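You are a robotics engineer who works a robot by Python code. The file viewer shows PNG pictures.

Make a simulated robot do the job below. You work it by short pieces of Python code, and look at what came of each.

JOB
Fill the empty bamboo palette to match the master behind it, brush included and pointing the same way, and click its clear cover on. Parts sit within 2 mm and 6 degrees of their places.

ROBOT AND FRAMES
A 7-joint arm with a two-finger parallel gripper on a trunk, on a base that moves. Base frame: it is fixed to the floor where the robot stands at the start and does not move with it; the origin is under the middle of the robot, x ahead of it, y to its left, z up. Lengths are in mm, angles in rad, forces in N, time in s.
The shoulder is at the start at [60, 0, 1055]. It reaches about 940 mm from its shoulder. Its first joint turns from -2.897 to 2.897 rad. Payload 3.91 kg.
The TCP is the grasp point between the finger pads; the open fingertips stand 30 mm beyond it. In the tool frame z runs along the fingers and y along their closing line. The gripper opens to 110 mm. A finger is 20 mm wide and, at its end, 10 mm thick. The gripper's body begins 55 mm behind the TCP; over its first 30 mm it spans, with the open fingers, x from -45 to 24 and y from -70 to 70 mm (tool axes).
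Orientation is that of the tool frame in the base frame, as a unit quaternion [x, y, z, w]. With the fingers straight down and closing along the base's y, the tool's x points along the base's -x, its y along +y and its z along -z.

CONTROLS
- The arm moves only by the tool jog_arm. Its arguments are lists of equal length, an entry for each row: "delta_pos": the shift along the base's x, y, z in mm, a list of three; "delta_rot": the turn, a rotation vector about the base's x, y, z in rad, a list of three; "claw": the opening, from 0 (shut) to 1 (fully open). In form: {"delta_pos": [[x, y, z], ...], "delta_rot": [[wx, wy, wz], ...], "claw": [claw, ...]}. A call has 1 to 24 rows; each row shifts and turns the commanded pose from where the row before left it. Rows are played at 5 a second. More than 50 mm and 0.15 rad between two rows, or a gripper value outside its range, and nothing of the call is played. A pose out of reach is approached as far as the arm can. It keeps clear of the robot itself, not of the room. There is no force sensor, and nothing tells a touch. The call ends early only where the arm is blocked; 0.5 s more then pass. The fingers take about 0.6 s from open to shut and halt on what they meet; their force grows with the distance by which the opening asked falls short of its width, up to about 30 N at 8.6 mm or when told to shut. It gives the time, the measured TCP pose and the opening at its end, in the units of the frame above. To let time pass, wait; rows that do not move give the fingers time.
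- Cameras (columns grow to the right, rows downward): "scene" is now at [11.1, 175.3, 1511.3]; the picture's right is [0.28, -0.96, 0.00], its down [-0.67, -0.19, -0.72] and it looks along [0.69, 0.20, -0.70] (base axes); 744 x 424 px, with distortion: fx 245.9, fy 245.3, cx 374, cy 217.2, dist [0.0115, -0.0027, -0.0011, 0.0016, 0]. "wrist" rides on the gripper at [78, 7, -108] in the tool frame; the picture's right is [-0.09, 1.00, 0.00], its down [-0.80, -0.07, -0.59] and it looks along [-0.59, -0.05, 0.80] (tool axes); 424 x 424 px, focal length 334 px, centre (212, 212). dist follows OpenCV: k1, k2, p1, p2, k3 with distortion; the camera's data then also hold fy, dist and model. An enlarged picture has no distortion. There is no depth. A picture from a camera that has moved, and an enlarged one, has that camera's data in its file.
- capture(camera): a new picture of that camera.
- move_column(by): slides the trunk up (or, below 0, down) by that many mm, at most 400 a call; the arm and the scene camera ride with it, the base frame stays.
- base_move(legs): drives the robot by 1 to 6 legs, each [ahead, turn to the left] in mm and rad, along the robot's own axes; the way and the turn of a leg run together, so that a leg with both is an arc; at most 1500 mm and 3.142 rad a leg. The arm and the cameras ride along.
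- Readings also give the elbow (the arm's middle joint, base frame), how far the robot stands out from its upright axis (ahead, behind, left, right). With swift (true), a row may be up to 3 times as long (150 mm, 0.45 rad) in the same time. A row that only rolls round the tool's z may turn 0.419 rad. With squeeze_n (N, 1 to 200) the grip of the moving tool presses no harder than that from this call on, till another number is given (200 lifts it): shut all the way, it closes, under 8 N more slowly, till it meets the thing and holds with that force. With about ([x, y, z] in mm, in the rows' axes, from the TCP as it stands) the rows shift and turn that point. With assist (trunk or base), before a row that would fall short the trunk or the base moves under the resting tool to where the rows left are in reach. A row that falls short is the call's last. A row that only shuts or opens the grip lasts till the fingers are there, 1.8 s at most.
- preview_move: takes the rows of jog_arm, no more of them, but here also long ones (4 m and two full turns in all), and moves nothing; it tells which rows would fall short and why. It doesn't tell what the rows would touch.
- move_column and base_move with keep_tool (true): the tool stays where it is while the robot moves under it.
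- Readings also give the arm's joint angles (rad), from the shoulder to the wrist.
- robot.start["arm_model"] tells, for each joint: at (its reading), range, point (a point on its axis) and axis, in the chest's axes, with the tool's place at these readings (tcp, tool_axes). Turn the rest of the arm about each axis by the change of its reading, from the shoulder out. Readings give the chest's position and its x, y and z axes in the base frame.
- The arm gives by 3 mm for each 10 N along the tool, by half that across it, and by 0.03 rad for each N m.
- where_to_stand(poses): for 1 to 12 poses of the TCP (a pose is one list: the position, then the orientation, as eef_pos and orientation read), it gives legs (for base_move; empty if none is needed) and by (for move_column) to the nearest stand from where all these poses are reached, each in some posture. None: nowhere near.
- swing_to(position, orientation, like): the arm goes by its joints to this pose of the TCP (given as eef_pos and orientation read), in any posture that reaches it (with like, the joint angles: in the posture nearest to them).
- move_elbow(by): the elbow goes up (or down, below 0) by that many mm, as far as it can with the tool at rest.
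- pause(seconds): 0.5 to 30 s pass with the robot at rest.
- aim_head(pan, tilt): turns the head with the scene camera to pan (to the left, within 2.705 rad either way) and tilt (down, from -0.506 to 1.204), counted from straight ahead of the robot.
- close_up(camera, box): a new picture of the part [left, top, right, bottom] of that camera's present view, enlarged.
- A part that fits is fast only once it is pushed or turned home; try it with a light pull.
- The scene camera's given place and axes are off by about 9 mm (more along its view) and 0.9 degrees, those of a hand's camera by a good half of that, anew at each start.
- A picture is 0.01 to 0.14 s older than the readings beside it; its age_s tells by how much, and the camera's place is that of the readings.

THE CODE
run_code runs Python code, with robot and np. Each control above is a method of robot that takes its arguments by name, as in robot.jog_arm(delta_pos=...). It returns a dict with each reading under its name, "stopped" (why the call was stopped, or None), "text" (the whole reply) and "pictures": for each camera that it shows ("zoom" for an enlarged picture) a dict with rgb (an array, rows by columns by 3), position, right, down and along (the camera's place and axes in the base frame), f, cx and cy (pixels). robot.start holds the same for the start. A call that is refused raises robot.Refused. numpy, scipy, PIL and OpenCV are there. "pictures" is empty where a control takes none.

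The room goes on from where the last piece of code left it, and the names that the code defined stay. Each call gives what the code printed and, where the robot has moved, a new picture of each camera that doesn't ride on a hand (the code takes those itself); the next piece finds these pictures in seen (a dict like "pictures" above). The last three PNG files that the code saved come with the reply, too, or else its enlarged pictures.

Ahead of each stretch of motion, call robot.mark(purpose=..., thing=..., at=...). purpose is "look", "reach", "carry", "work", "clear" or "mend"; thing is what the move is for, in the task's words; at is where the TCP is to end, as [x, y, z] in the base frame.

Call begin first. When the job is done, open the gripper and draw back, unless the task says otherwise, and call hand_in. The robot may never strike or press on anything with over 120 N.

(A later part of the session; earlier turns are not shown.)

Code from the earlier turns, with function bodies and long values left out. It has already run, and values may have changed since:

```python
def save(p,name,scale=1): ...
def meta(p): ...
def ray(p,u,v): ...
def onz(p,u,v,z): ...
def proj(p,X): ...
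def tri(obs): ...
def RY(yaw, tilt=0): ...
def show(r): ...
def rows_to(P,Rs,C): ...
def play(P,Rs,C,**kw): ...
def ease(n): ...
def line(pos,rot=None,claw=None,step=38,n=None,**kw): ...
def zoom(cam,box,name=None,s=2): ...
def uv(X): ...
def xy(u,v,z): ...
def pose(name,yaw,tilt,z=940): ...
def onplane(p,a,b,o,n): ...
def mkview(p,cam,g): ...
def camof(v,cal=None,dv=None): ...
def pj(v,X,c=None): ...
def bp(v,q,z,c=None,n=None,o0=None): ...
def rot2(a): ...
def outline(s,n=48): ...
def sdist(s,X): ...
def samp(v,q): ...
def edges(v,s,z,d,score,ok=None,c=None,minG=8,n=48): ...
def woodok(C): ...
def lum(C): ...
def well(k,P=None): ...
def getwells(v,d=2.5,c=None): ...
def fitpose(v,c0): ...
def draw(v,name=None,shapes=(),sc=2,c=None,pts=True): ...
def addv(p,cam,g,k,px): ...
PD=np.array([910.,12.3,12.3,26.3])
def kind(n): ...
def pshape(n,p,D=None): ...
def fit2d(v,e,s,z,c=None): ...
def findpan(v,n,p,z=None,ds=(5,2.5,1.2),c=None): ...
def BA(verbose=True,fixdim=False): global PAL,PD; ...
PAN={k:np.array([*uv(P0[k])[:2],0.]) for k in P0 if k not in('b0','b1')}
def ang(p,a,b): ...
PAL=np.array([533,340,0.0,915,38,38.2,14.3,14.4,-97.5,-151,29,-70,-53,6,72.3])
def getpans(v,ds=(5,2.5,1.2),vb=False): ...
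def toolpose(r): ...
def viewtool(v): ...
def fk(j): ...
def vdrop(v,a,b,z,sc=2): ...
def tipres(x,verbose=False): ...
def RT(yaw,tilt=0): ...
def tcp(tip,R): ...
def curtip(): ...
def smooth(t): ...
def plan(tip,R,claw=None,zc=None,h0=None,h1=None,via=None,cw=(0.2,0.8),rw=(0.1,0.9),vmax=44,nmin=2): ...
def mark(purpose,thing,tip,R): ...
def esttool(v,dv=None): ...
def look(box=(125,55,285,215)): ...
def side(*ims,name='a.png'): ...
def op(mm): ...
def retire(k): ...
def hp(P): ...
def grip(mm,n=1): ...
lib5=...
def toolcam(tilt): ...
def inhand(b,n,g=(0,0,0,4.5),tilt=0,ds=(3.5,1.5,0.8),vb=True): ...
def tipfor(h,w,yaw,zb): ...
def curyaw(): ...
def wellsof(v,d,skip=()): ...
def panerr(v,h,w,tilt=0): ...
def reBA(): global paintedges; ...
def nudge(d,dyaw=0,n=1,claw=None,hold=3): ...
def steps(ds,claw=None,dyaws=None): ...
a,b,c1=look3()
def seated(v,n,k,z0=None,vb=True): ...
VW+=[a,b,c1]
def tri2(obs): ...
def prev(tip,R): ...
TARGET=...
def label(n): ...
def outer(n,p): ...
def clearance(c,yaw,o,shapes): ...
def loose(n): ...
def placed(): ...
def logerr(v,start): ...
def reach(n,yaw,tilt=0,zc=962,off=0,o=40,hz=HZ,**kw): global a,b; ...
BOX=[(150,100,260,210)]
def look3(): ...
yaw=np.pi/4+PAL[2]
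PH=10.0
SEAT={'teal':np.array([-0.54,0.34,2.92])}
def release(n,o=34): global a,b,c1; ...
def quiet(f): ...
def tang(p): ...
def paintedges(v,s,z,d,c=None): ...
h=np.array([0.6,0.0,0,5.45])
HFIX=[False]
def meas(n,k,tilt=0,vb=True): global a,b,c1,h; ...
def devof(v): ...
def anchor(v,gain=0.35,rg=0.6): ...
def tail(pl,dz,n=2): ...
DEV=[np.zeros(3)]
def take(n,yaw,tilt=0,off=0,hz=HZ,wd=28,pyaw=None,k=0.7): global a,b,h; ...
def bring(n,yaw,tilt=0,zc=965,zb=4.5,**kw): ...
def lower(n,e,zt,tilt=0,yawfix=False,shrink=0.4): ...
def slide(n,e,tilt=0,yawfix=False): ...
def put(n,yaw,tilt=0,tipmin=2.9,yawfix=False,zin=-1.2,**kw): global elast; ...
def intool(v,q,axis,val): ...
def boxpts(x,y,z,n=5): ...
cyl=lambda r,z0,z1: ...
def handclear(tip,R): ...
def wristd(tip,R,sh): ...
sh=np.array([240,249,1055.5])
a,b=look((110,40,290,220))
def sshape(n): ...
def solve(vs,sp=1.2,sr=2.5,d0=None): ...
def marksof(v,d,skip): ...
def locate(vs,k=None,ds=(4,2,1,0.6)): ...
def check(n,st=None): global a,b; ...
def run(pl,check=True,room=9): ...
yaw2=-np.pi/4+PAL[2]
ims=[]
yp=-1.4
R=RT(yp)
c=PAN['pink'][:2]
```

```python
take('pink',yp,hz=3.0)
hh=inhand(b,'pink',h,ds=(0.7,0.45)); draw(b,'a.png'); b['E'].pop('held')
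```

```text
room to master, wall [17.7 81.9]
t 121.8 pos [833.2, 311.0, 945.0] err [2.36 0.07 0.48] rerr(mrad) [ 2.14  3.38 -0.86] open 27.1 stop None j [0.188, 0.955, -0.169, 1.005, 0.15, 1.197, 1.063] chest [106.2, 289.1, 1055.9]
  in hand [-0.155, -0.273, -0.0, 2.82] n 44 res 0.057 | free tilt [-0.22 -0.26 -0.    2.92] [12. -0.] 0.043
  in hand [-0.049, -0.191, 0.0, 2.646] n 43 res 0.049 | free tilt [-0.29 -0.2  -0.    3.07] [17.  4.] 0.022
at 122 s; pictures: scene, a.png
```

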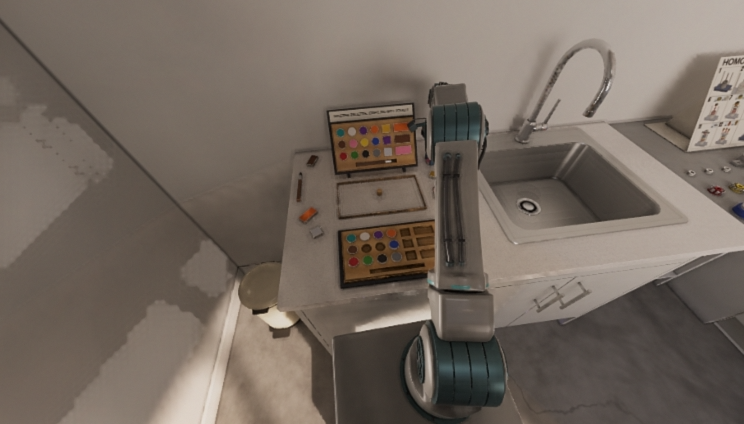

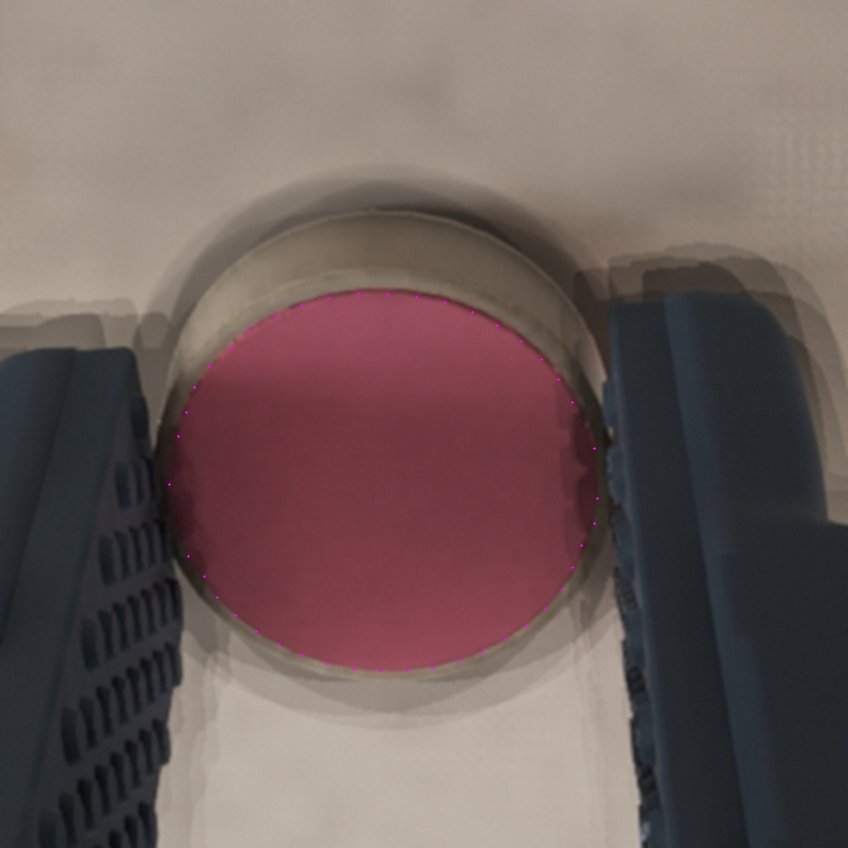

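```python
def bring(n,yaw,tilt=0,zc=965,zb=4.5,**kw):
    k=TARGET[n]; w=well(k); R=RT(yaw,tilt); wd=56 if kind(n)=='r' and abs(np.sin(h[2]))>.7 else 28
    print(n,'finger clearance in the palette',clearance(tipfor(h,w,yaw,0),yaw,wd+6,placed()))
    mark('carry',label(n),tipfor(h,w,yaw,PAL[3]-2),R); st=curtip()
    run(tail(plan(tipfor(h,w,yaw,PAL[3]+zb+4),R,zc=zc,**{'rw':(0.1,0.9),'h0':952,'h1':960,**kw}),-4))
    e=meas(n,k,tilt); logerr(a,st); VW.extend([a,b,c1]); DEV[0]=devof(a)[0]; print('  dev',DEV[0]); return e
h=np.array([-0.7,-0.12,0,3.7]); HFIX[0]=True; ims=[]
if put('pink',yaw2,zc=964,h0=948,h1=958,tipmin=3.1,via=[(790,75),(600,250)],rw=(0.35,0.9)):
    ims.append(draw(c1)); release('pink')
ims.append(draw(b)); side(*ims); HFIX[0]=False
```

```text
pink finger clearance in the palette (2.2, 'white')
  room to master, wall [18.2 83.9]
t 125.7 pos [431.1, 493.3, 967.2] err [2.5  0.8  0.99] rerr(mrad) [-0.54 -1.93 -0.1 ] open 27.1 stop None j [-0.279, 0.12, 0.063, 2.365, -0.014, 0.656, 1.171] chest [106.2, 289.2, 1055.9]
  in hand [-4.93, 1.601, -0.0, 11.763] n 13 res 0.109 | free tilt [-66.56  21.97  -0.   134.11] [331. 812.] 0.014
  dv [-1.46 -2.24 -0.74  1.89 -2.22 -1.37] well edges 152 in 5 res 0.088 pans ['black', 'brown', 'green', 'grey', 'red']
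  ERR [1.3  1.02 6.  ] yaw -784.5 lean [-0.29  0.37]
  dev [1.3  1.03 2.  ]
t 126.5 pos [430.9, 492.4, 959.5] err [2.88 0.7  1.49] rerr(mrad) [ 0.   0.  -0.1] open 27.1 stop None j [-0.278, 0.138, 0.061, 2.381, -0.016, 0.623, 1.168] chest [106.1, 289.3, 1055.9]
  in hand [-0.872, -0.053, -0.0, 4.198] n 19 res 0.057 | free tilt [-0.71 -0.05 -0.    3.55] [14. 21.] 0.053
  dv [-1.46 -1.59 -0.12  1.77 -0.66 -0.13] well edges 96 in 4 res 0.083 pans ['black', 'brown', 'green', 'grey', 'red']
  ERR [ 0.01 -0.43 -3.22] yaw -783.7 lean [ 1.02 -0.21]
  asked [-0.78 -0.61] unasked: tangential -0.62 radial -0.76 z -0.22
t 127.3 pos [430.9, 492.5, 959.4] err [2.88 0.8  1.39] rerr(mrad) [ 0.   0.  -0.1] open 33.9 stop None j [-0.278, 0.138, 0.061, 2.381, -0.016, 0.623, 1.169] chest [106.1, 289.1, 1055.9]
  dv [-1.55 -1.37  0.24  3.28 -0.38  0.65] well edges 82 in 3 res 0.098 pans ['black', 'brown', 'green', 'grey', 'red']
pink few edges
  seen-commanded: tip [0.86 0.15 0.63] rot [1.92 1.06 1.04]
CHECK THE SEAT
at 127 s; pictures: scene, a.png
```

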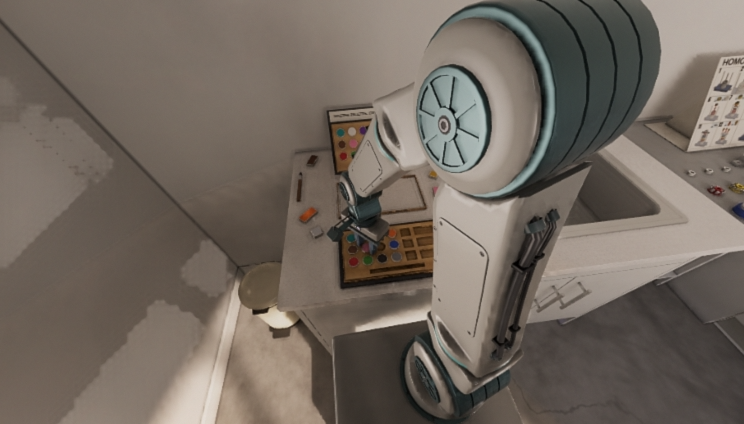

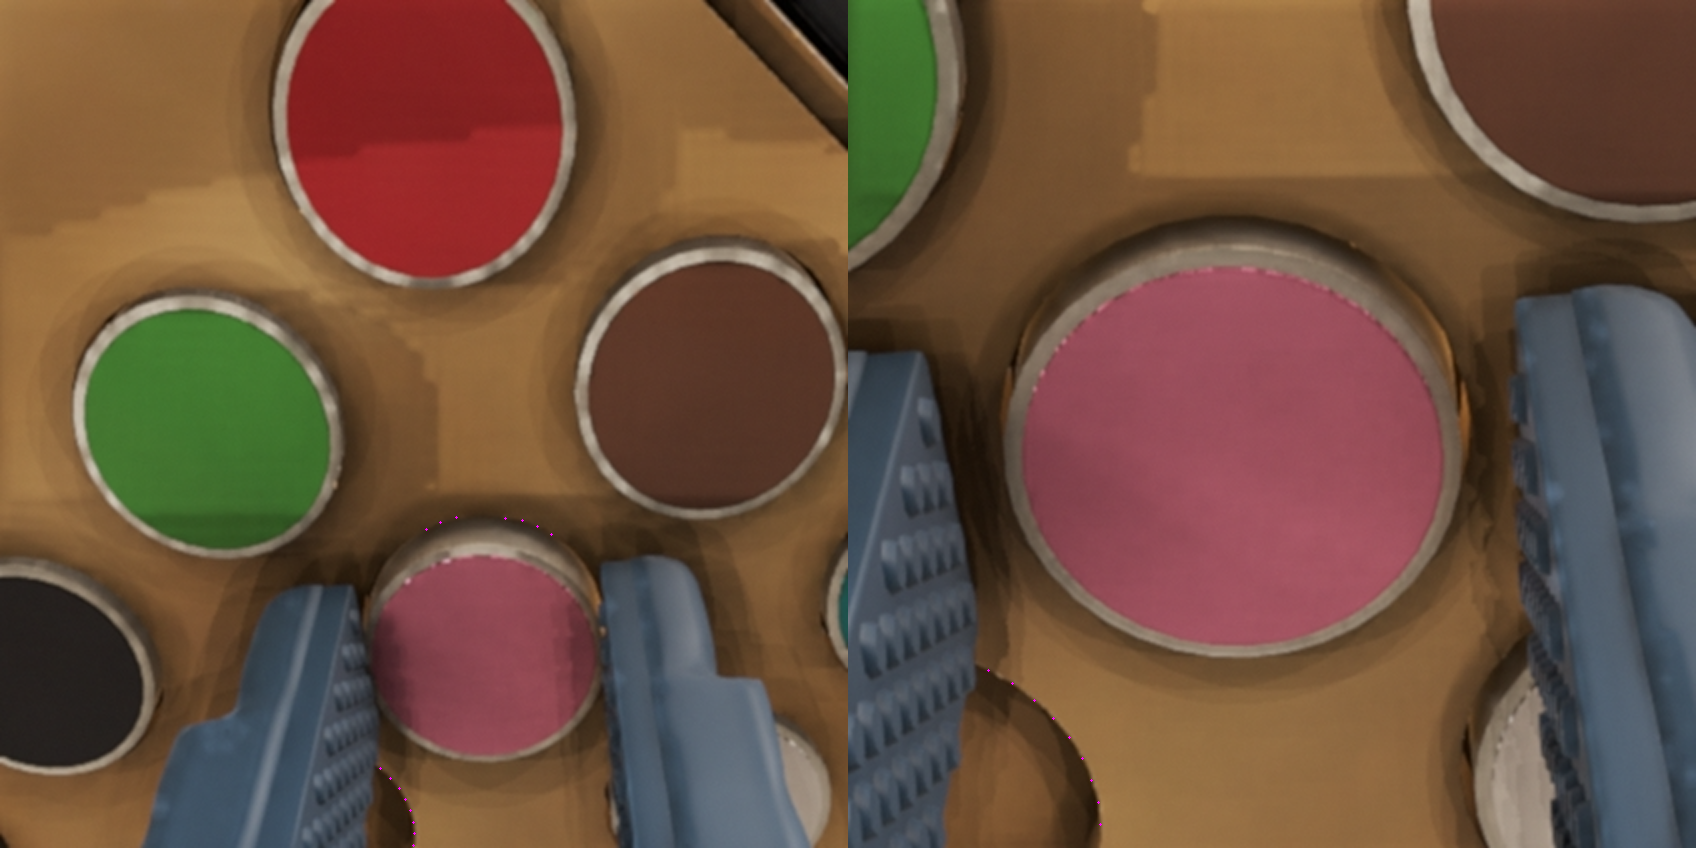

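```python
def paintedges(v,s,z,d,c=None):
    q=pj(v,np.array([[s[0]+a,s[1]+b,z] for a in(-5,0,5) for b in(-5,0,5)]),c)
    C=samp(v,q)
    if np.isnan(C).all(): return np.zeros((0,2))
    col=np.nanmedian(C,0); cn=(col+8)/np.linalg.norm(col+8)
    def ok(C):
        m=C[:3].mean(0)+8
        return np.linalg.norm(m/np.linalg.norm(m)-cn)<0.08 and 0.55<np.linalg.norm(m)/np.linalg.norm(col+8)<1.6 and not (C[-1,2]>C[-1,0]*1.25+5)
    vivid=(col.max()-col.min())>0.33*col.max() and col.max()>60
    def sc(C):
        if vivid and d>1.05:
            N=(C+8)/np.linalg.norm(C+8,axis=1)[:,None]; rim=np.array([.63,.575,.52])
            return np.maximum.accumulate(np.minimum(np.linalg.norm(N-N[:4].mean(0),axis=1),0.75*np.linalg.norm(rim-cn)))*400
        return np.linalg.norm(C-C[:4].mean(0),axis=1)
    return edges(v,s,z,d,sc,ok,c,minG=10,n=48 if v['f']>700 else 32)
SEAT['pink']=seated(b,'pink',(1,1),PAL[3]+3)
ty,yy=0.29,-0.15; R=RT(yy,ty); c=PAN['yellow'][:2]+rot2(yy)@[5,0]
mark('reach',label('yellow'),[*c,PD[0]-2.2],R)
run(plan([*c,PD[0]+11],R,op(40),zc=960,h0=952,h1=946,via=[(630,200),(860,25)],cw=(0.25,0.8),rw=(0.1,0.75)))
ok=check('yellow')
side(draw(a),draw(b))
vv=dict(b,E={}); inhand(vv,'yellow',(-5,0,0,-11),ty)
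```

```text
seated pink [ 0.21 -0.6   3.07] yaw 0 n 48 res 0.102 tilt [-25. -28.]
  room to master, wall [34.2 19.5]
t 131.5 pos [930.3, 286.9, 954.6] err [ 1.46 -1.36 -2.55] rerr(mrad) [-0.72 -3.47 -4.89] open 39.6 stop None j [0.325, 1.114, 0.044, 0.674, 0.007, 1.066, -0.157] chest [106.4, 289.0, 1056.4]
  pan seen - map [3.17 0.79 0.  ] n 48 res 0.110 dr 0.24
  dv [-0.76 -0.04  0.7   7.06 -0.22  0.32]
  dev [ 0.75 -2.01 -2.53] [ 0.75  4.13 -1.61]
  in hand [-4.48, 2.51, 0.001, -8.4] n 48 res 0.074 | free tilt [-3.9   2.48  0.   -9.16] [-11. -21.] 0.031
at 131 s; pictures: scene, a.png
```

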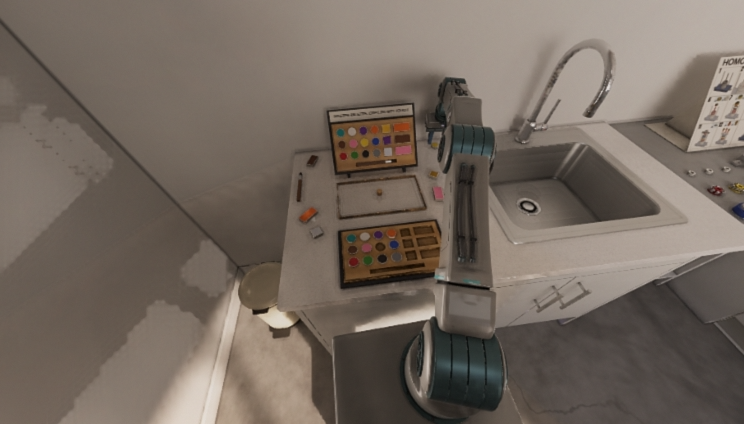

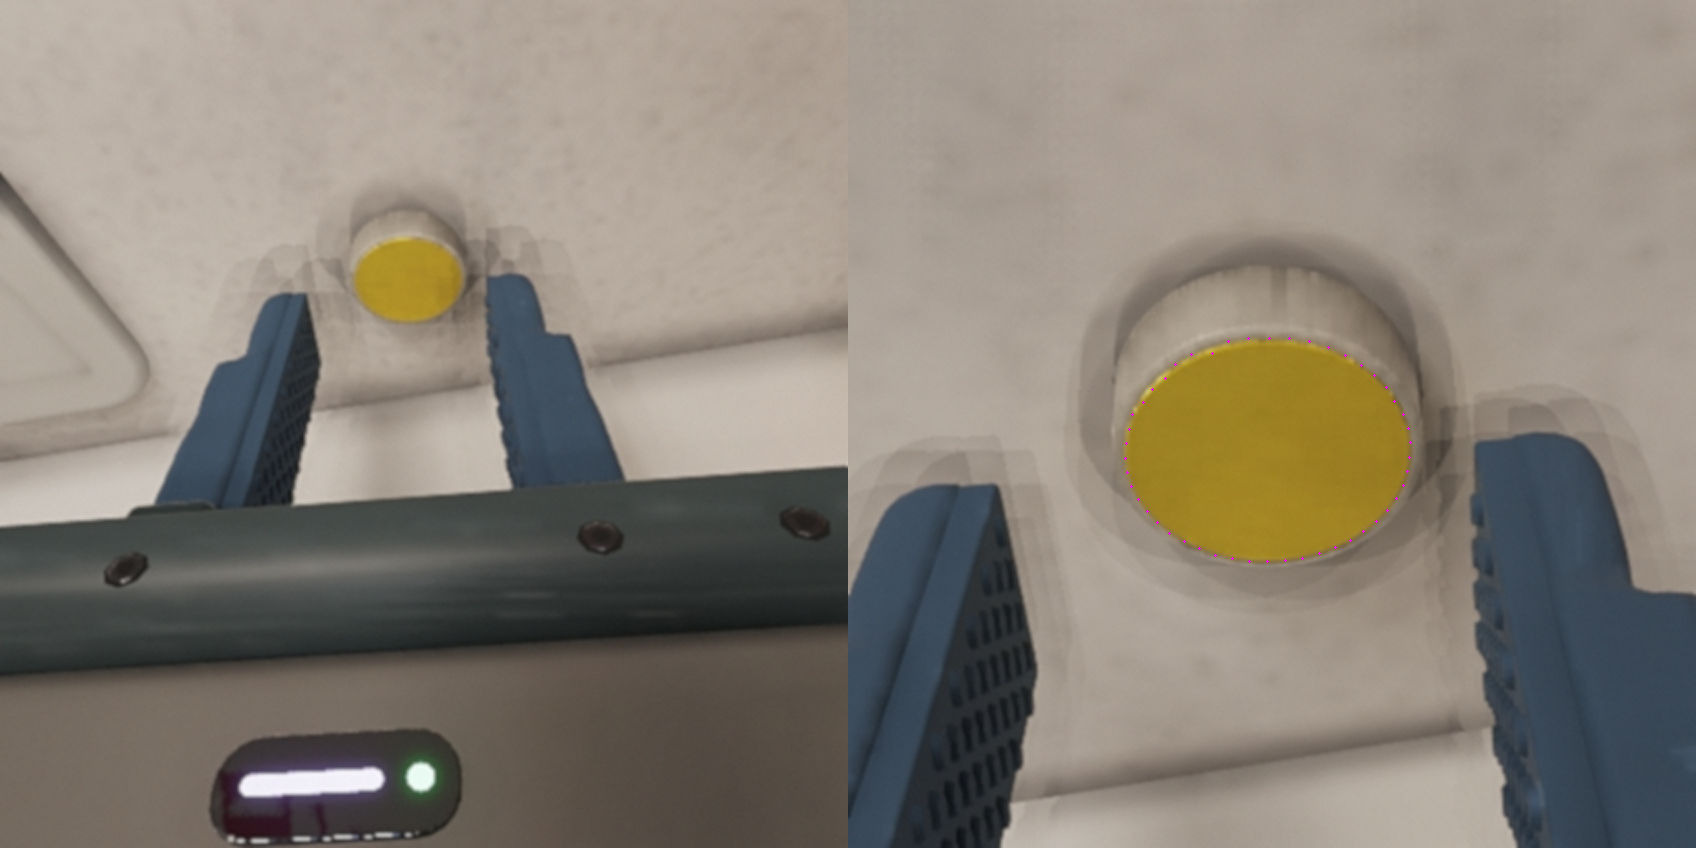

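```python
lib5b=lib5[lib5.index('def inhand'):lib5.index('def tipfor')].replace("    b['E']['held']=e\n","    b['E']['held']=e\n    if tilt>0: x=r2.x[:4]+[-0.15,0,0,0.3]\n")
exec(lib5b)
take('yellow',yy,ty,off=-5,hz=2.2)
hh=inhand(b,'yellow',h,ty,ds=(0.7,0.45)); draw(b,'a.png'); b['E'].pop('held')
zoom('scene',[415,115,465,160],'b.png')
```

```text
room to master, wall [32.2 18.5]
t 132.5 pos [929.9, 291.0, 943.0] err [ 0.5   0.71 -2.72] rerr(mrad) [-0.72 -3.47 -4.89] open 27.0 stop None j [0.319, 1.122, 0.042, 0.689, 0.005, 1.04, -0.152] chest [106.2, 289.1, 1056.4]
  in hand [-5.675, -0.191, 0.0, 3.883] n 48 res 0.118 | free tilt [-4.78 -0.3   0.    2.93] [ -7. -25.] 0.04
  in hand [-5.83, -0.168, 0.0, 3.993] n 48 res 0.089 | free tilt [-4.76 -0.3   0.    2.91] [ -6. -24.] 0.033
at 133 s; pictures: scene, a.png, b.png
```

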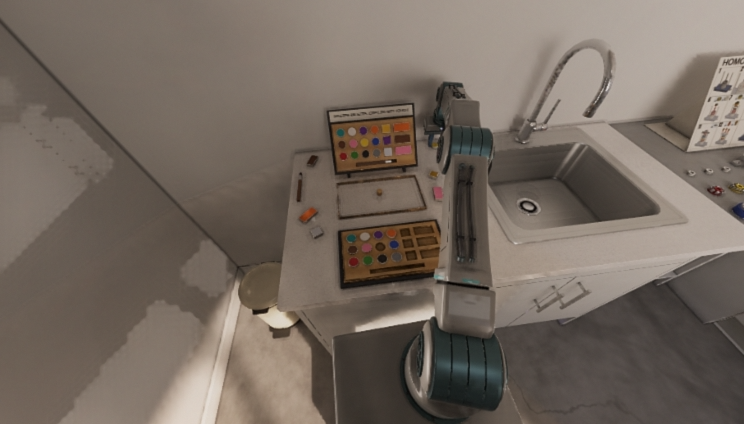

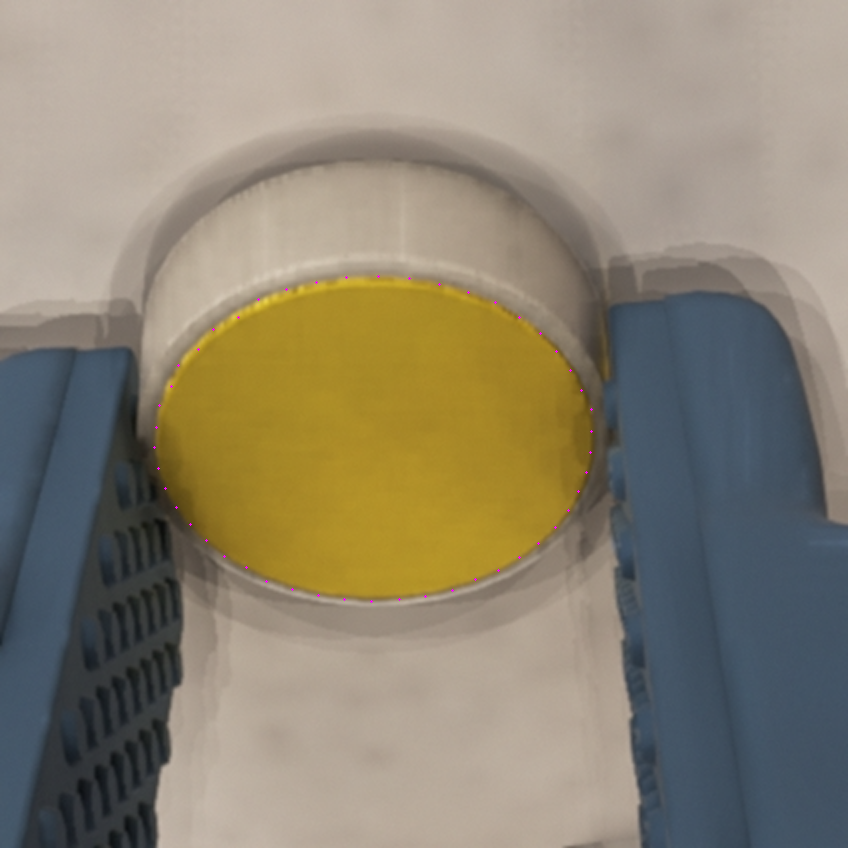

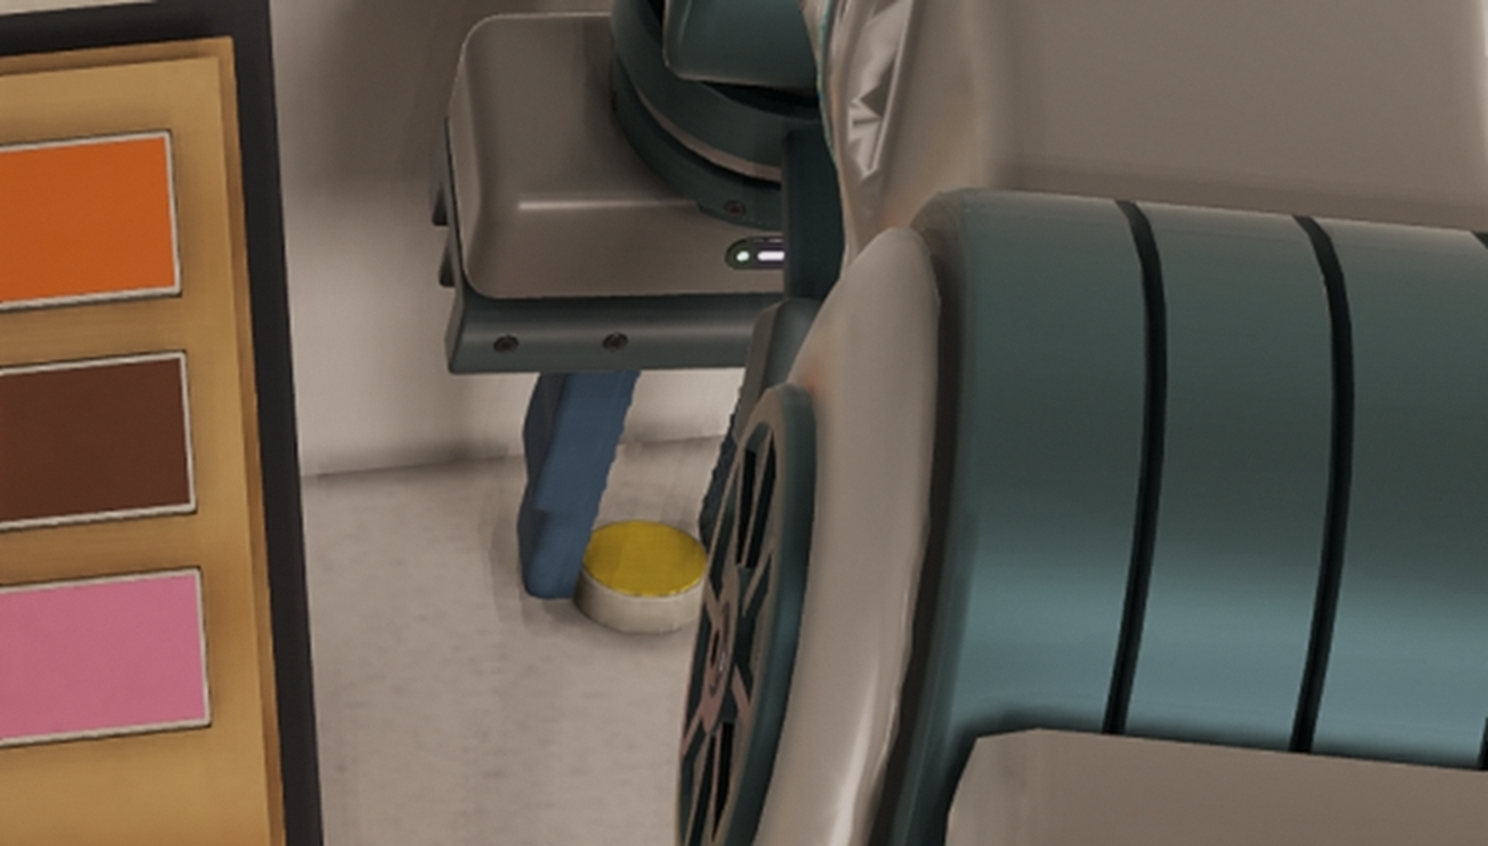

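```python
HFIX[0]=True
e=bring('yellow',yaw2,ty,zc=962,zb=4,h0=946,h1=958,via=[(860,25),(630,200)],rw=(0.3,0.9))
w=well((1,2)); t,R=esttool(a); Rl=R@RY(0,ty).as_matrix().T; X=t+R@[0,0,30]+Rl@[h[0],h[1],h[3]-PH]
side(draw(c1),draw(b,None,[((X[0],X[1],0,14,14,1),X[2])]))
```

```text
yellow finger clearance in the palette (-2.1, 'blue')
  room to master, wall [32.7 21.2]
t 136.8 pos [434.3, 458.8, 964.5] err [ 0.2   0.79 -0.93] rerr(mrad) [-2.17 -1.42 -6.22] open 27.0 stop None j [-0.464, 0.063, -0.045, 2.494, -0.539, 0.553, 1.7] chest [106.1, 289.1, 1056.4]
  in hand [-5.206, -0.139, 0.0, 3.527] n 48 res 0.059 | free tilt [-5.26 -0.13  0.    3.59] [-2.  1.] 0.059
  dv [-1.94 -1.69 -1.53 -0.03  1.63 -0.43] well edges 261 in 7 res 0.059 pans ['black', 'brown', 'green', 'grey', 'orange', 'pink']
  ERR [-0.7   1.53  3.37] yaw 781.7 lean [-4.12 -0.76]
  dev [-0.74  1.51 -0.62]
at 137 s; pictures: scene, a.png
```

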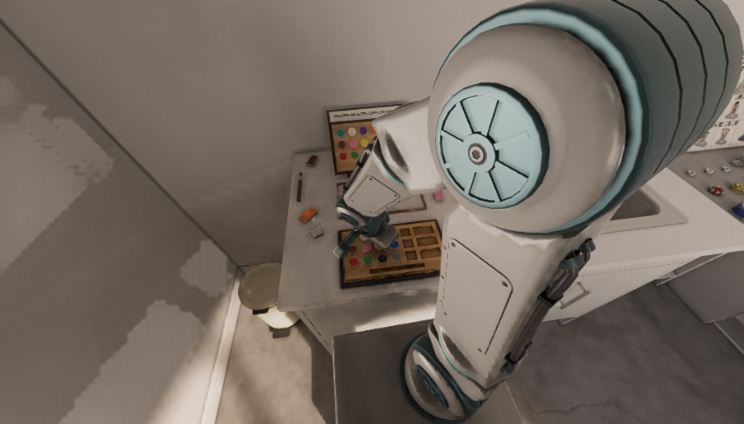

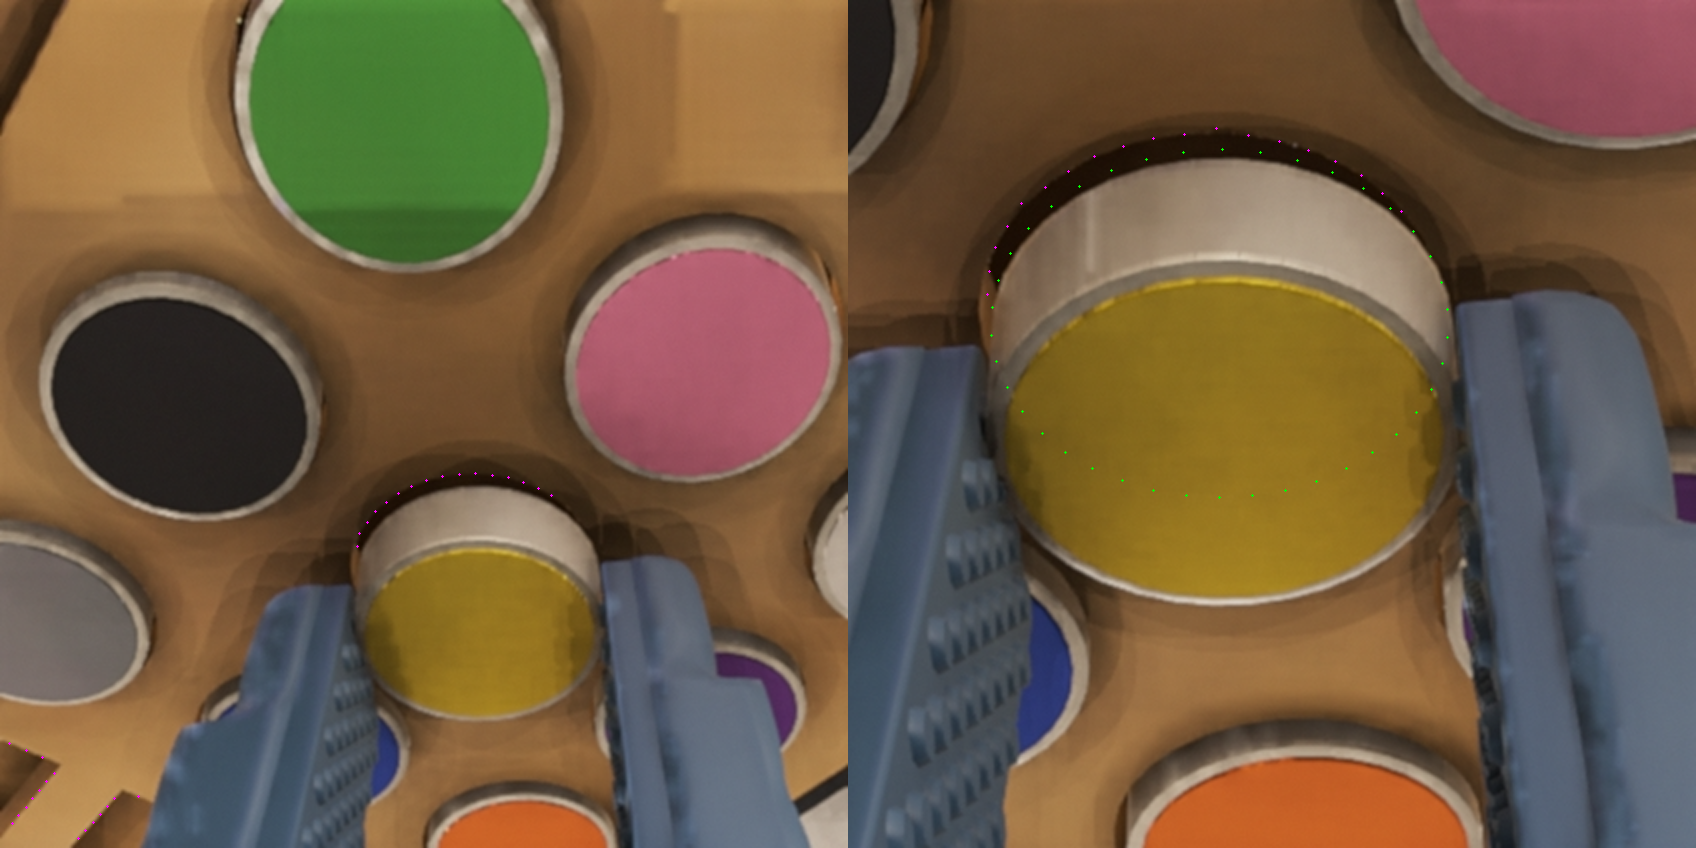

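```python
e=lower('yellow',e,-1.8,ty)
side(draw(c1),draw(b))
```

```text
t 137.7 pos [434.7, 457.1, 960.8] err [-0.04 -0.12  0.79] rerr(mrad) [-2.17 -1.42 -6.22] open 27.0 stop None j [-0.463, 0.073, -0.049, 2.499, -0.552, 0.536, 1.709] chest [106.2, 289.1, 1056.4]
  in hand [-5.246, -0.116, 0.001, 3.555] n 48 res 0.073 | free tilt [-5.14 -0.12  0.    3.43] [-6. -2.] 0.07
  dv [-0.37 -0.73 -0.34  0.8   0.9   1.68] well edges 220 in 7 res 0.065 pans ['black', 'brown', 'green', 'grey', 'orange', 'pink']
  ERR [-0.78 -0.18 -0.35] yaw 782.6 lean [-4.32 -2.25]
  asked [ 0.4  -0.92] unasked: tangential -0.66 radial -0.65 z 1.45
at 138 s; pictures: scene, a.png
```

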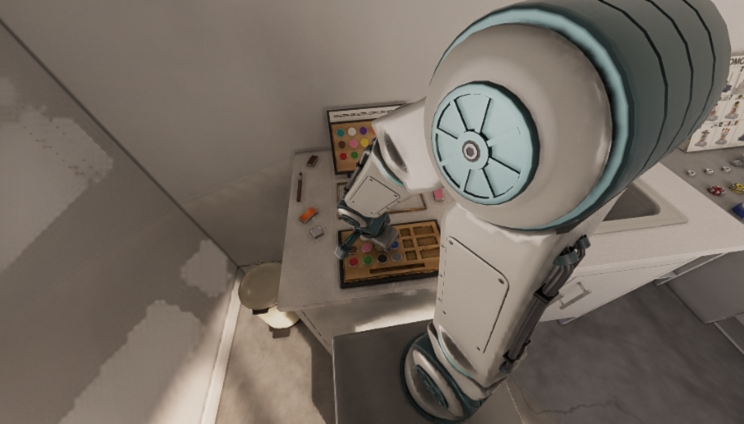

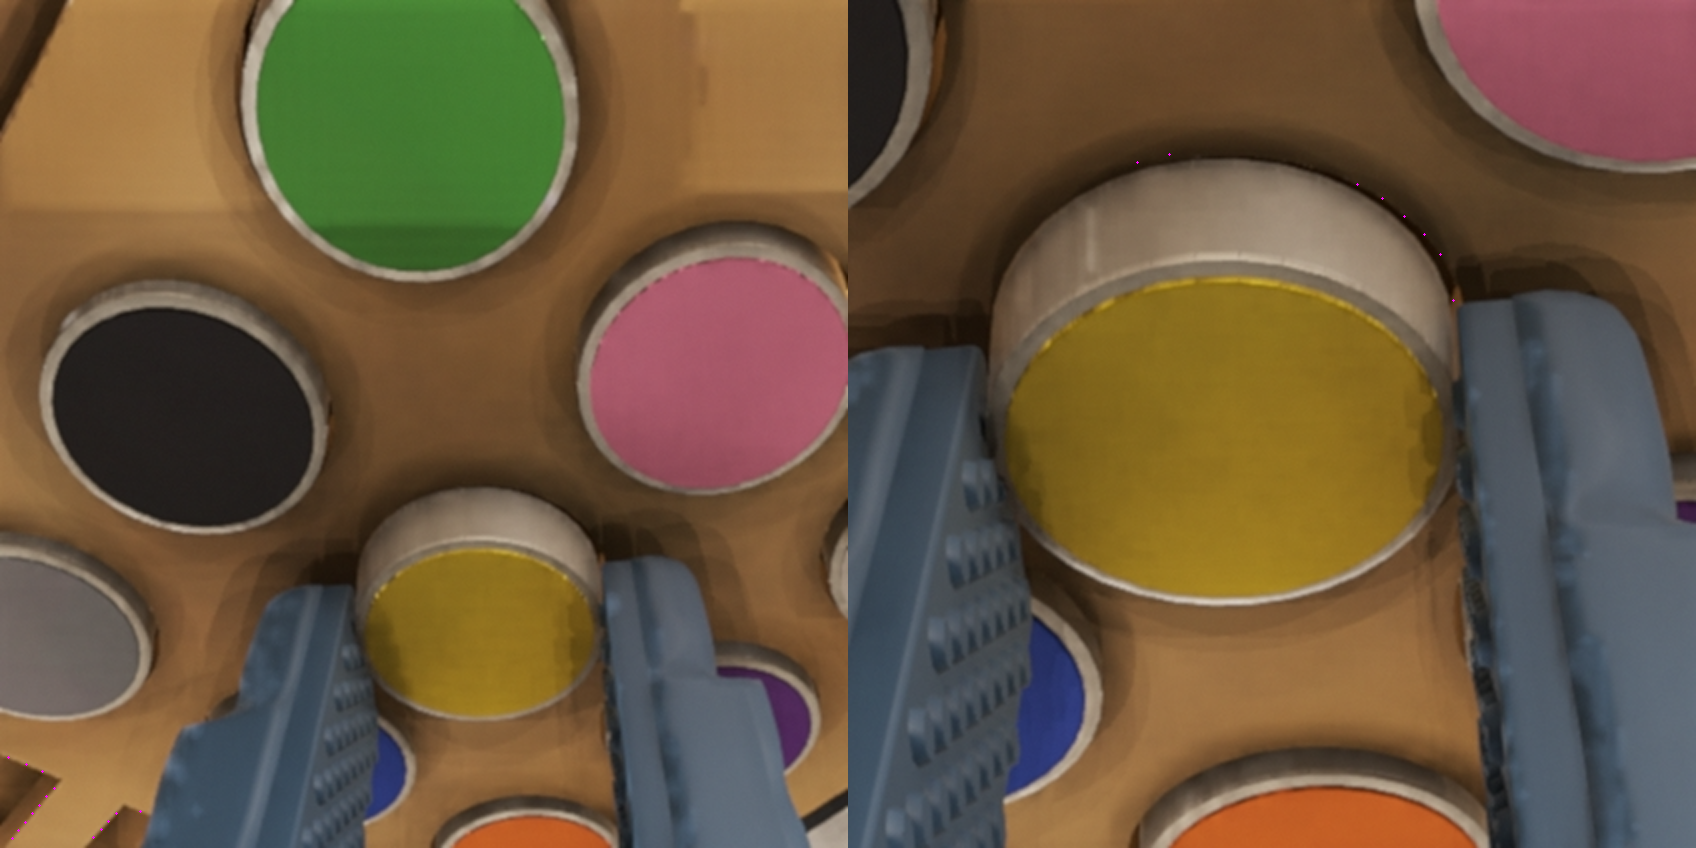

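```python
e=slide('yellow',e,ty); ims=[draw(b)]
if e[0][2]<-1.1 and np.hypot(*e[0][:2])<1.2:
    release('yellow'); ims.append(draw(b)); HFIX[0]=False
side(*ims)
```

```text
t 138.6 pos [436.6, 457.5, 958.9] err [ 1.15 -0.11 -1.01] rerr(mrad) [-0.8  -3.86 -5.87] open 27.0 stop None j [-0.461, 0.077, -0.051, 2.498, -0.553, 0.532, 1.709] chest [106.1, 289.2, 1056.4]
  in hand [-5.273, -0.136, 0.0, 3.559] n 48 res 0.092 | free tilt [-5.27 -0.13  0.    3.57] [-4.  1.] 0.078
  dv [-0.89 -1.37 -1.12  1.56  0.86  2.28] well edges 209 in 7 res 0.060 pans ['black', 'brown', 'green', 'grey', 'pink']
  ERR [ 0.27 -0.56 -1.92] yaw 783.2 lean [-4.29 -2.26]
t 139.1 pos [436.5, 457.6, 958.8] err [ 1.05 -0.01 -1.11] rerr(mrad) [-2.17 -1.42 -6.22] open 34.0 stop None j [-0.461, 0.079, -0.051, 2.498, -0.553, 0.532, 1.709] chest [106.1, 289.1, 1056.4]
  dv [-0.78 -1.65 -0.99  0.85  0.48  1.47] well edges 193 in 6 res 0.073 pans ['black', 'brown', 'green', 'grey', 'pink', 'teal']
  seated yellow [-0.66  0.72  3.74] yaw 0 n 48 res 0.097 tilt [-19. -13.]
  seen-commanded: tip [-1.    0.27 -0.68] rot [ 0.82 -3.91 -2.43]
at 139 s; pictures: scene, a.png
```

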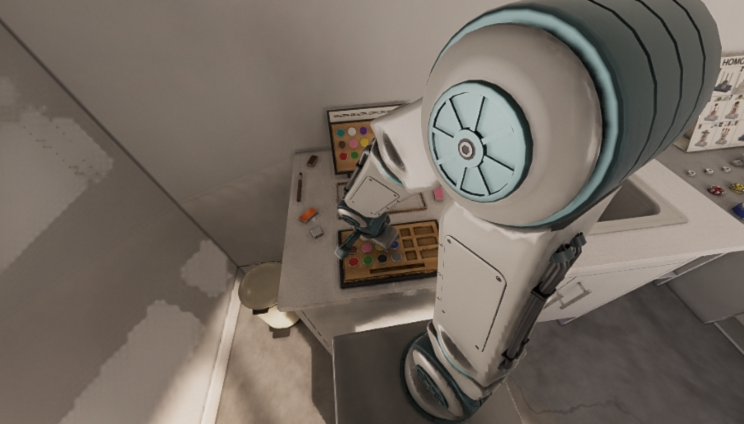

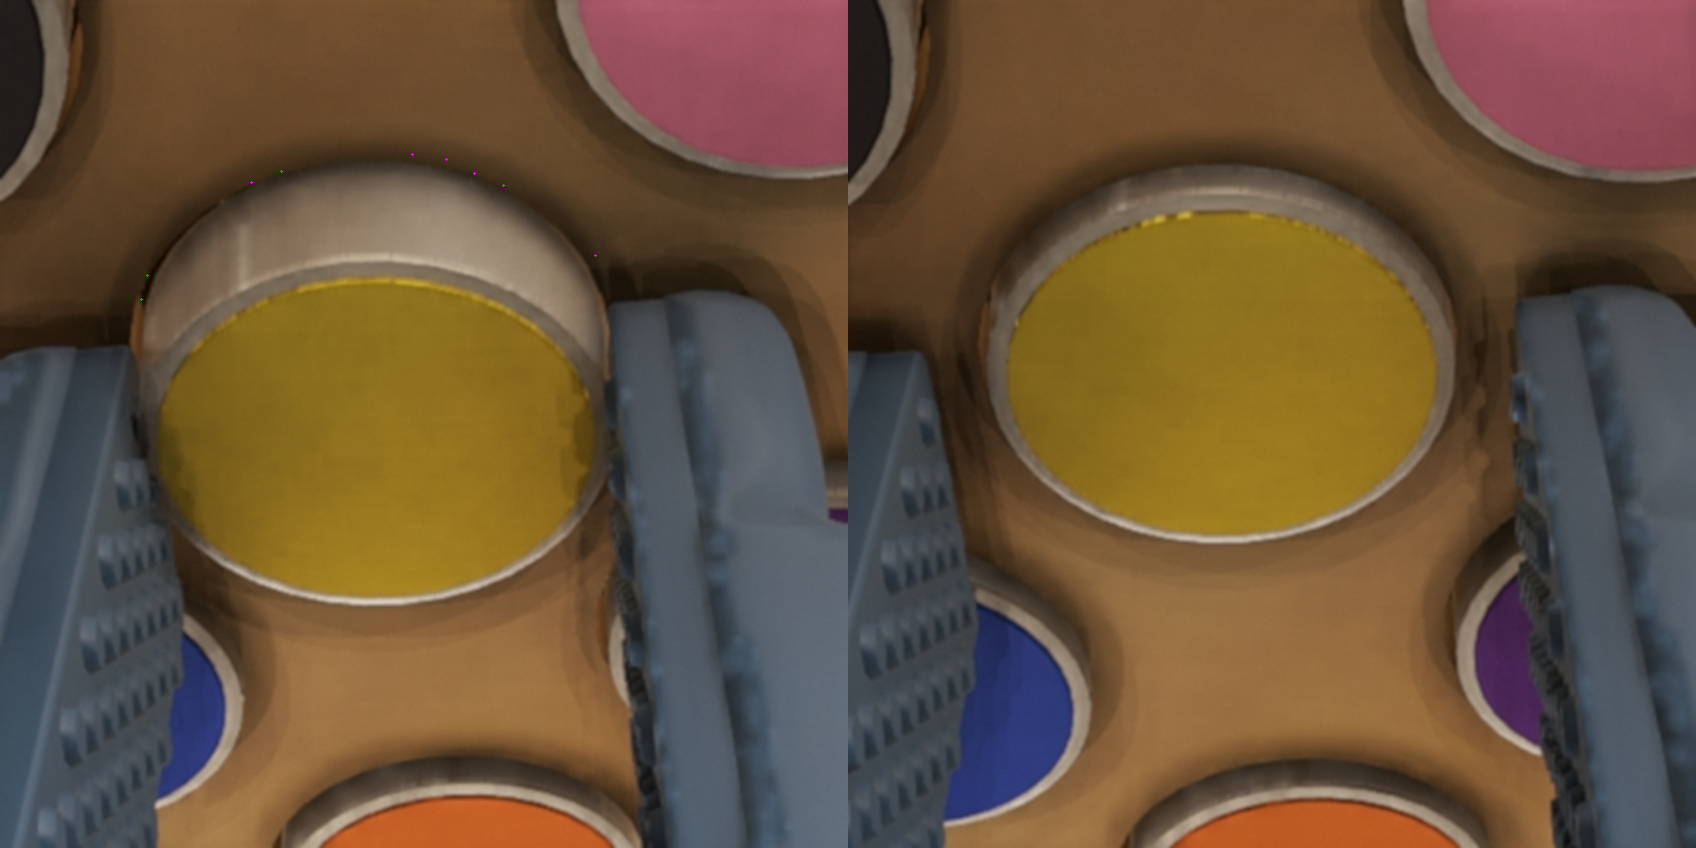

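```python
SEAT['yellow']=np.array([-0.1,0.15,3.1])
n='brown_r'; yb=PAN[n][2]; c=PAN[n][:2]+rot2(yb)@[3,0]
for tl in (0.34,0.37,0.40): print(tl,wristd([*c,916],RT(yb,tl),sh),wristd([*c,935],RT(yb,tl),sh),handclear([*c,916],RT(yb,tl)))
tb=0.40; R=RT(yb,tb); BOX[0]=(130,70,280,220)
mark('reach',label(n),[*c,PD[0]-1.2],R)
run(plan([*c,PD[0]+12],R,op(40),zc=960,h0=954,h1=946,via=[(640,420),(860,515)],cw=(0.25,0.8),rw=(0.1,0.8)))
ok=check(n)
side(draw(a),draw(b))
vv=dict(b,E={}); inhand(vv,n,(-3,0,0,-12),tb)
```

```text
0.34 725.5 727.9 (np.float64(29.1), np.float64(36.3))
0.37 720.5 722.9 (np.float64(30.0), np.float64(39.1))
0.4 715.7 718.0 (np.float64(31.0), np.float64(41.8))
  room to master, wall [31.  41.8]
t 142.9 pos [793.5, 748.2, 957.0] err [ 1.73 -1.6  -0.04] rerr(mrad) [-5.16  1.16 -1.21] open 39.9 stop None j [-0.37, 1.148, 0.145, 0.623, -0.463, 1.126, 0.942] chest [106.3, 288.8, 1056.4]
  pan seen - map [ 2.46 -0.1   0.  ] n 62 res 0.078 dr 0.26
  dv [-0.4  -0.34  0.71  3.39 -0.71 -0.52]
  dev [ 1.12 -1.48 -0.63] [-1.1   7.29 -1.69]
  in hand [-3.976, 1.469, 0.005, -10.748] n 62 res 0.077 | free tilt [ -3.36   1.41   0.01 -11.35] [ 7. -8.] 0.019
at 143 s; pictures: scene, a.png
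```

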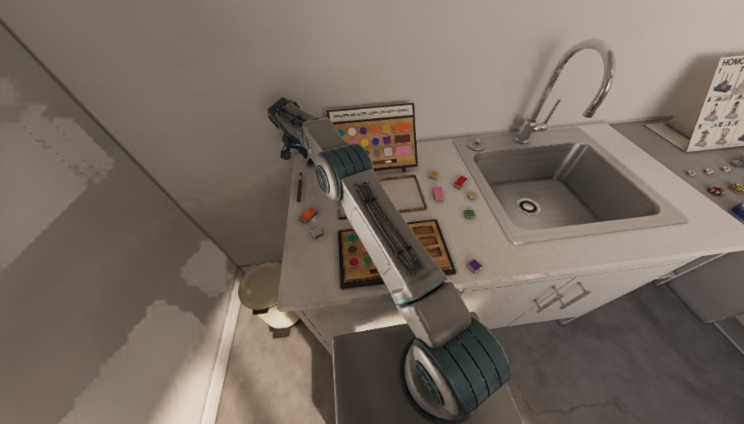

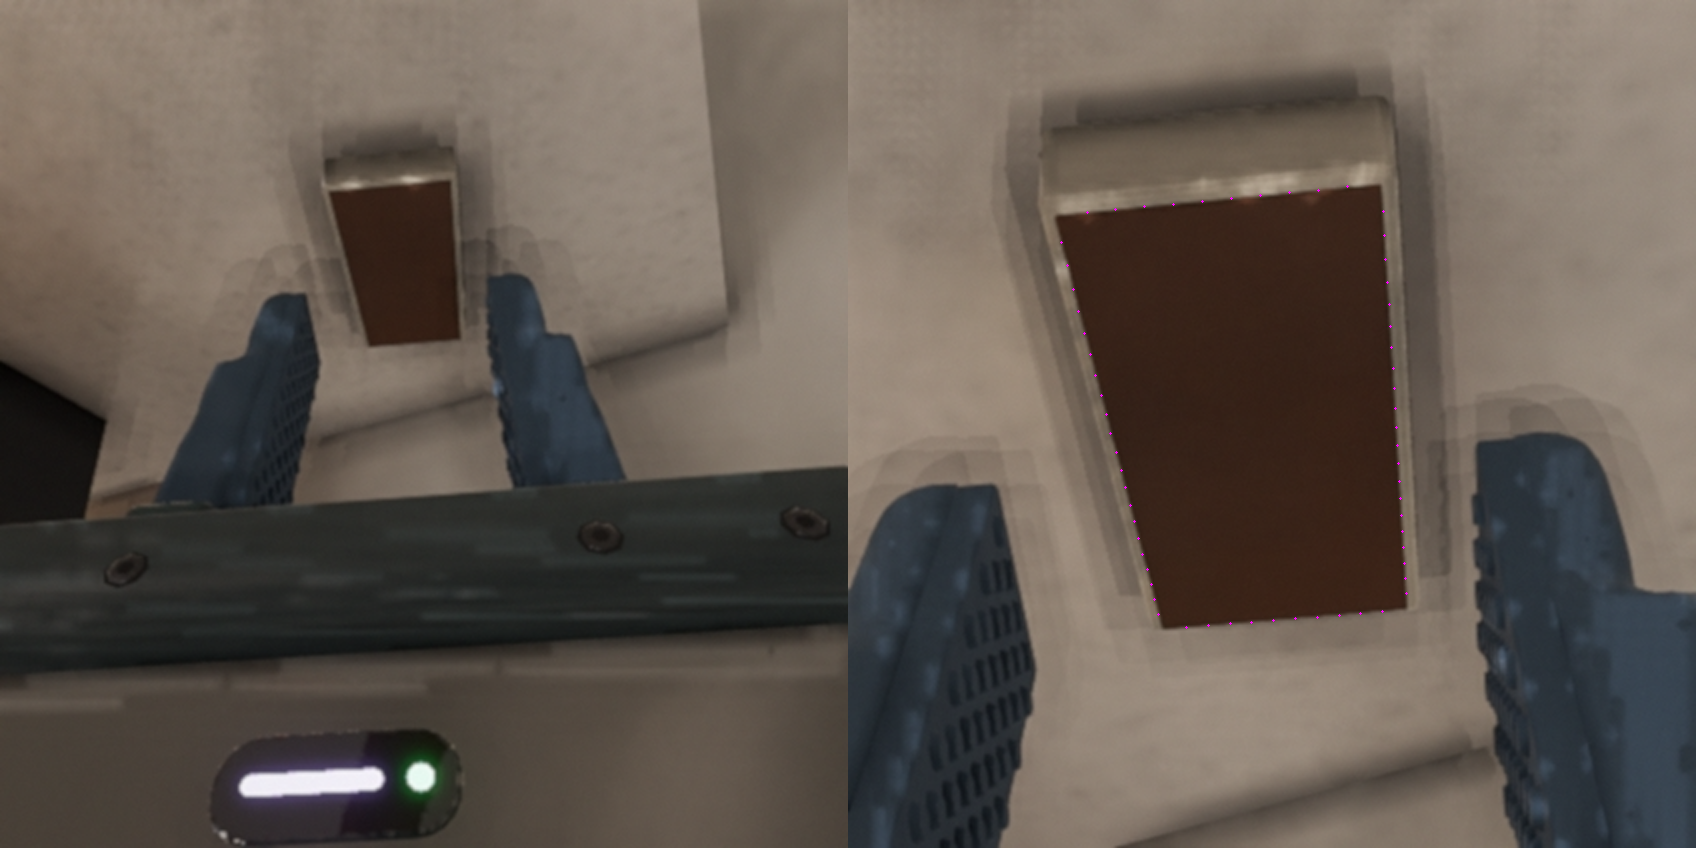

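```python
take(n,yb,tb,off=-3.5,hz=0.9)
hh=inhand(b,n,h,tb,ds=(0.7,0.45)); draw(b,'a.png'); b['E'].pop('held')
```

```text
room to master, wall [31.4 40.9]
t 144.2 pos [792.7, 750.8, 943.8] err [ 0.24 -0.01 -0.78] rerr(mrad) [-5.16  1.16 -1.21] open 27.1 stop None j [-0.374, 1.171, 0.141, 0.613, -0.463, 1.115, 0.948] chest [106.3, 288.8, 1056.4]
  in hand [-5.246, -0.115, 0.003, 1.9] n 62 res 0.074 | free tilt [-4.61 -0.18  0.01  1.33] [ 5. -7.] 0.016
  in hand [-5.164, -0.109, 0.005, 1.829] n 62 res 0.081 | free tilt [-4.57 -0.18  0.01  1.29] [ 4. -7.] 0.015
at 144 s; pictures: scene, a.png
```

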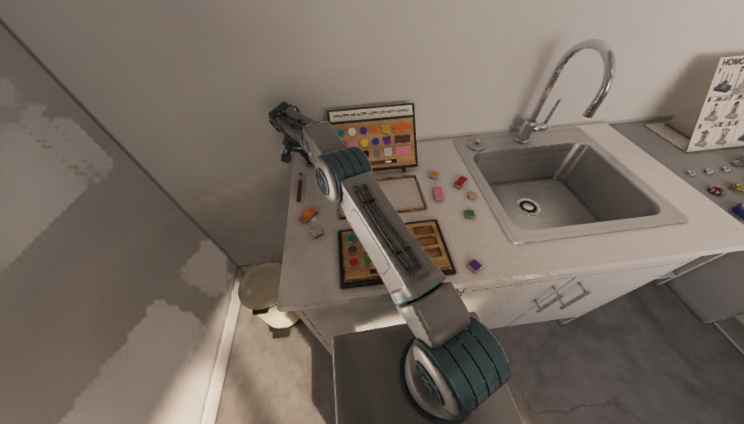

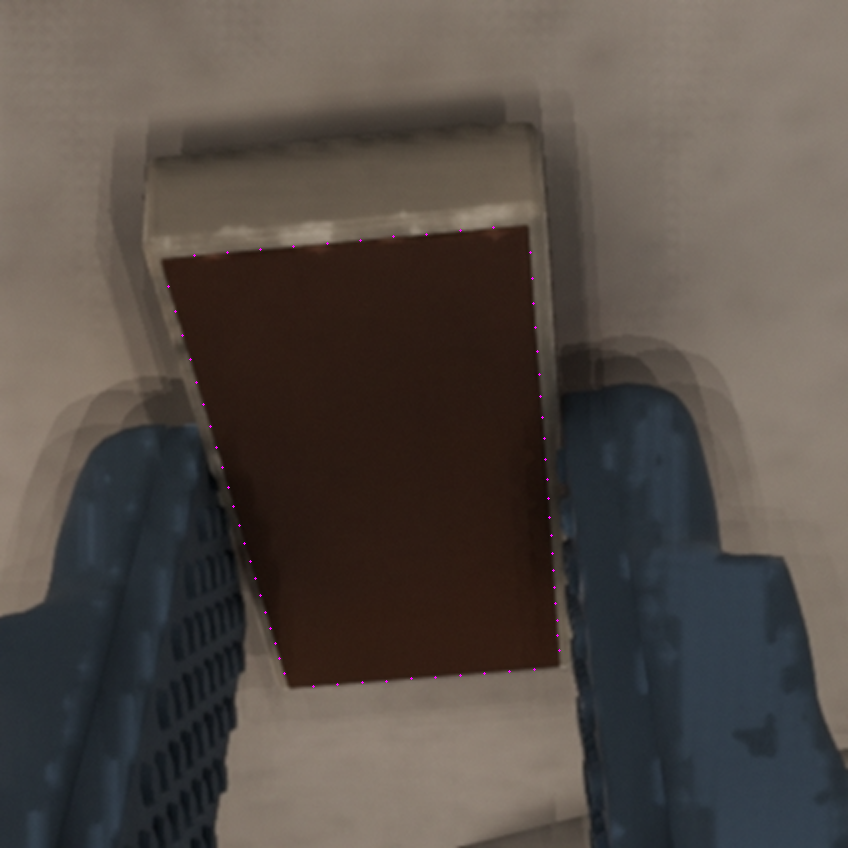

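```python
HFIX[0]=True; yr=-np.pi/2+PAL[2]-h[2]
e=bring(n,yr,tb,zc=965,zb=4,h0=946,h1=962,via=[(850,515),(620,300)],rw=(0.25,0.9))
def showheld(tilt):
    t,R=esttool(a); Rl=R@RY(0,tilt).as_matrix().T; X=t+R@[0,0,30]+Rl@[h[0],h[1],h[3]-PH]; ya=np.arctan2(Rl[1,0],Rl[0,0])+h[2]
    side(draw(c1),draw(b,None,[(outer(n,[X[0],X[1],ya]),X[2])]))
showheld(tb)
```

```text
brown_r finger clearance in the palette (73.5, 'grey')
  room to master, wall [32.  43.9]
t 148.7 pos [466.5, 337.1, 965.3] err [-0.4   0.86 -0.61] rerr(mrad) [ 0.73  7.12 -2.47] open 27.1 stop None j [-0.393, 0.131, -0.323, 2.443, -0.564, 0.707, 2.138] chest [106.4, 288.8, 1056.7]
  in hand [-5.123, -0.116, 0.004, 1.781] n 62 res 0.069 | free tilt [-4.6  -0.18  0.01  1.31] [ 5. -6.] 0.01
  dv [-1.79 -1.85 -0.45 -1.61 -1.61  1.03] well edges 378 in 7 res 0.081 pans []
  ERR [-0.31  1.1   3.18] yaw -0.4 lean [5.05 0.92]
  dev [-0.27  1.1  -0.81]
at 149 s; pictures: scene, a.png
```

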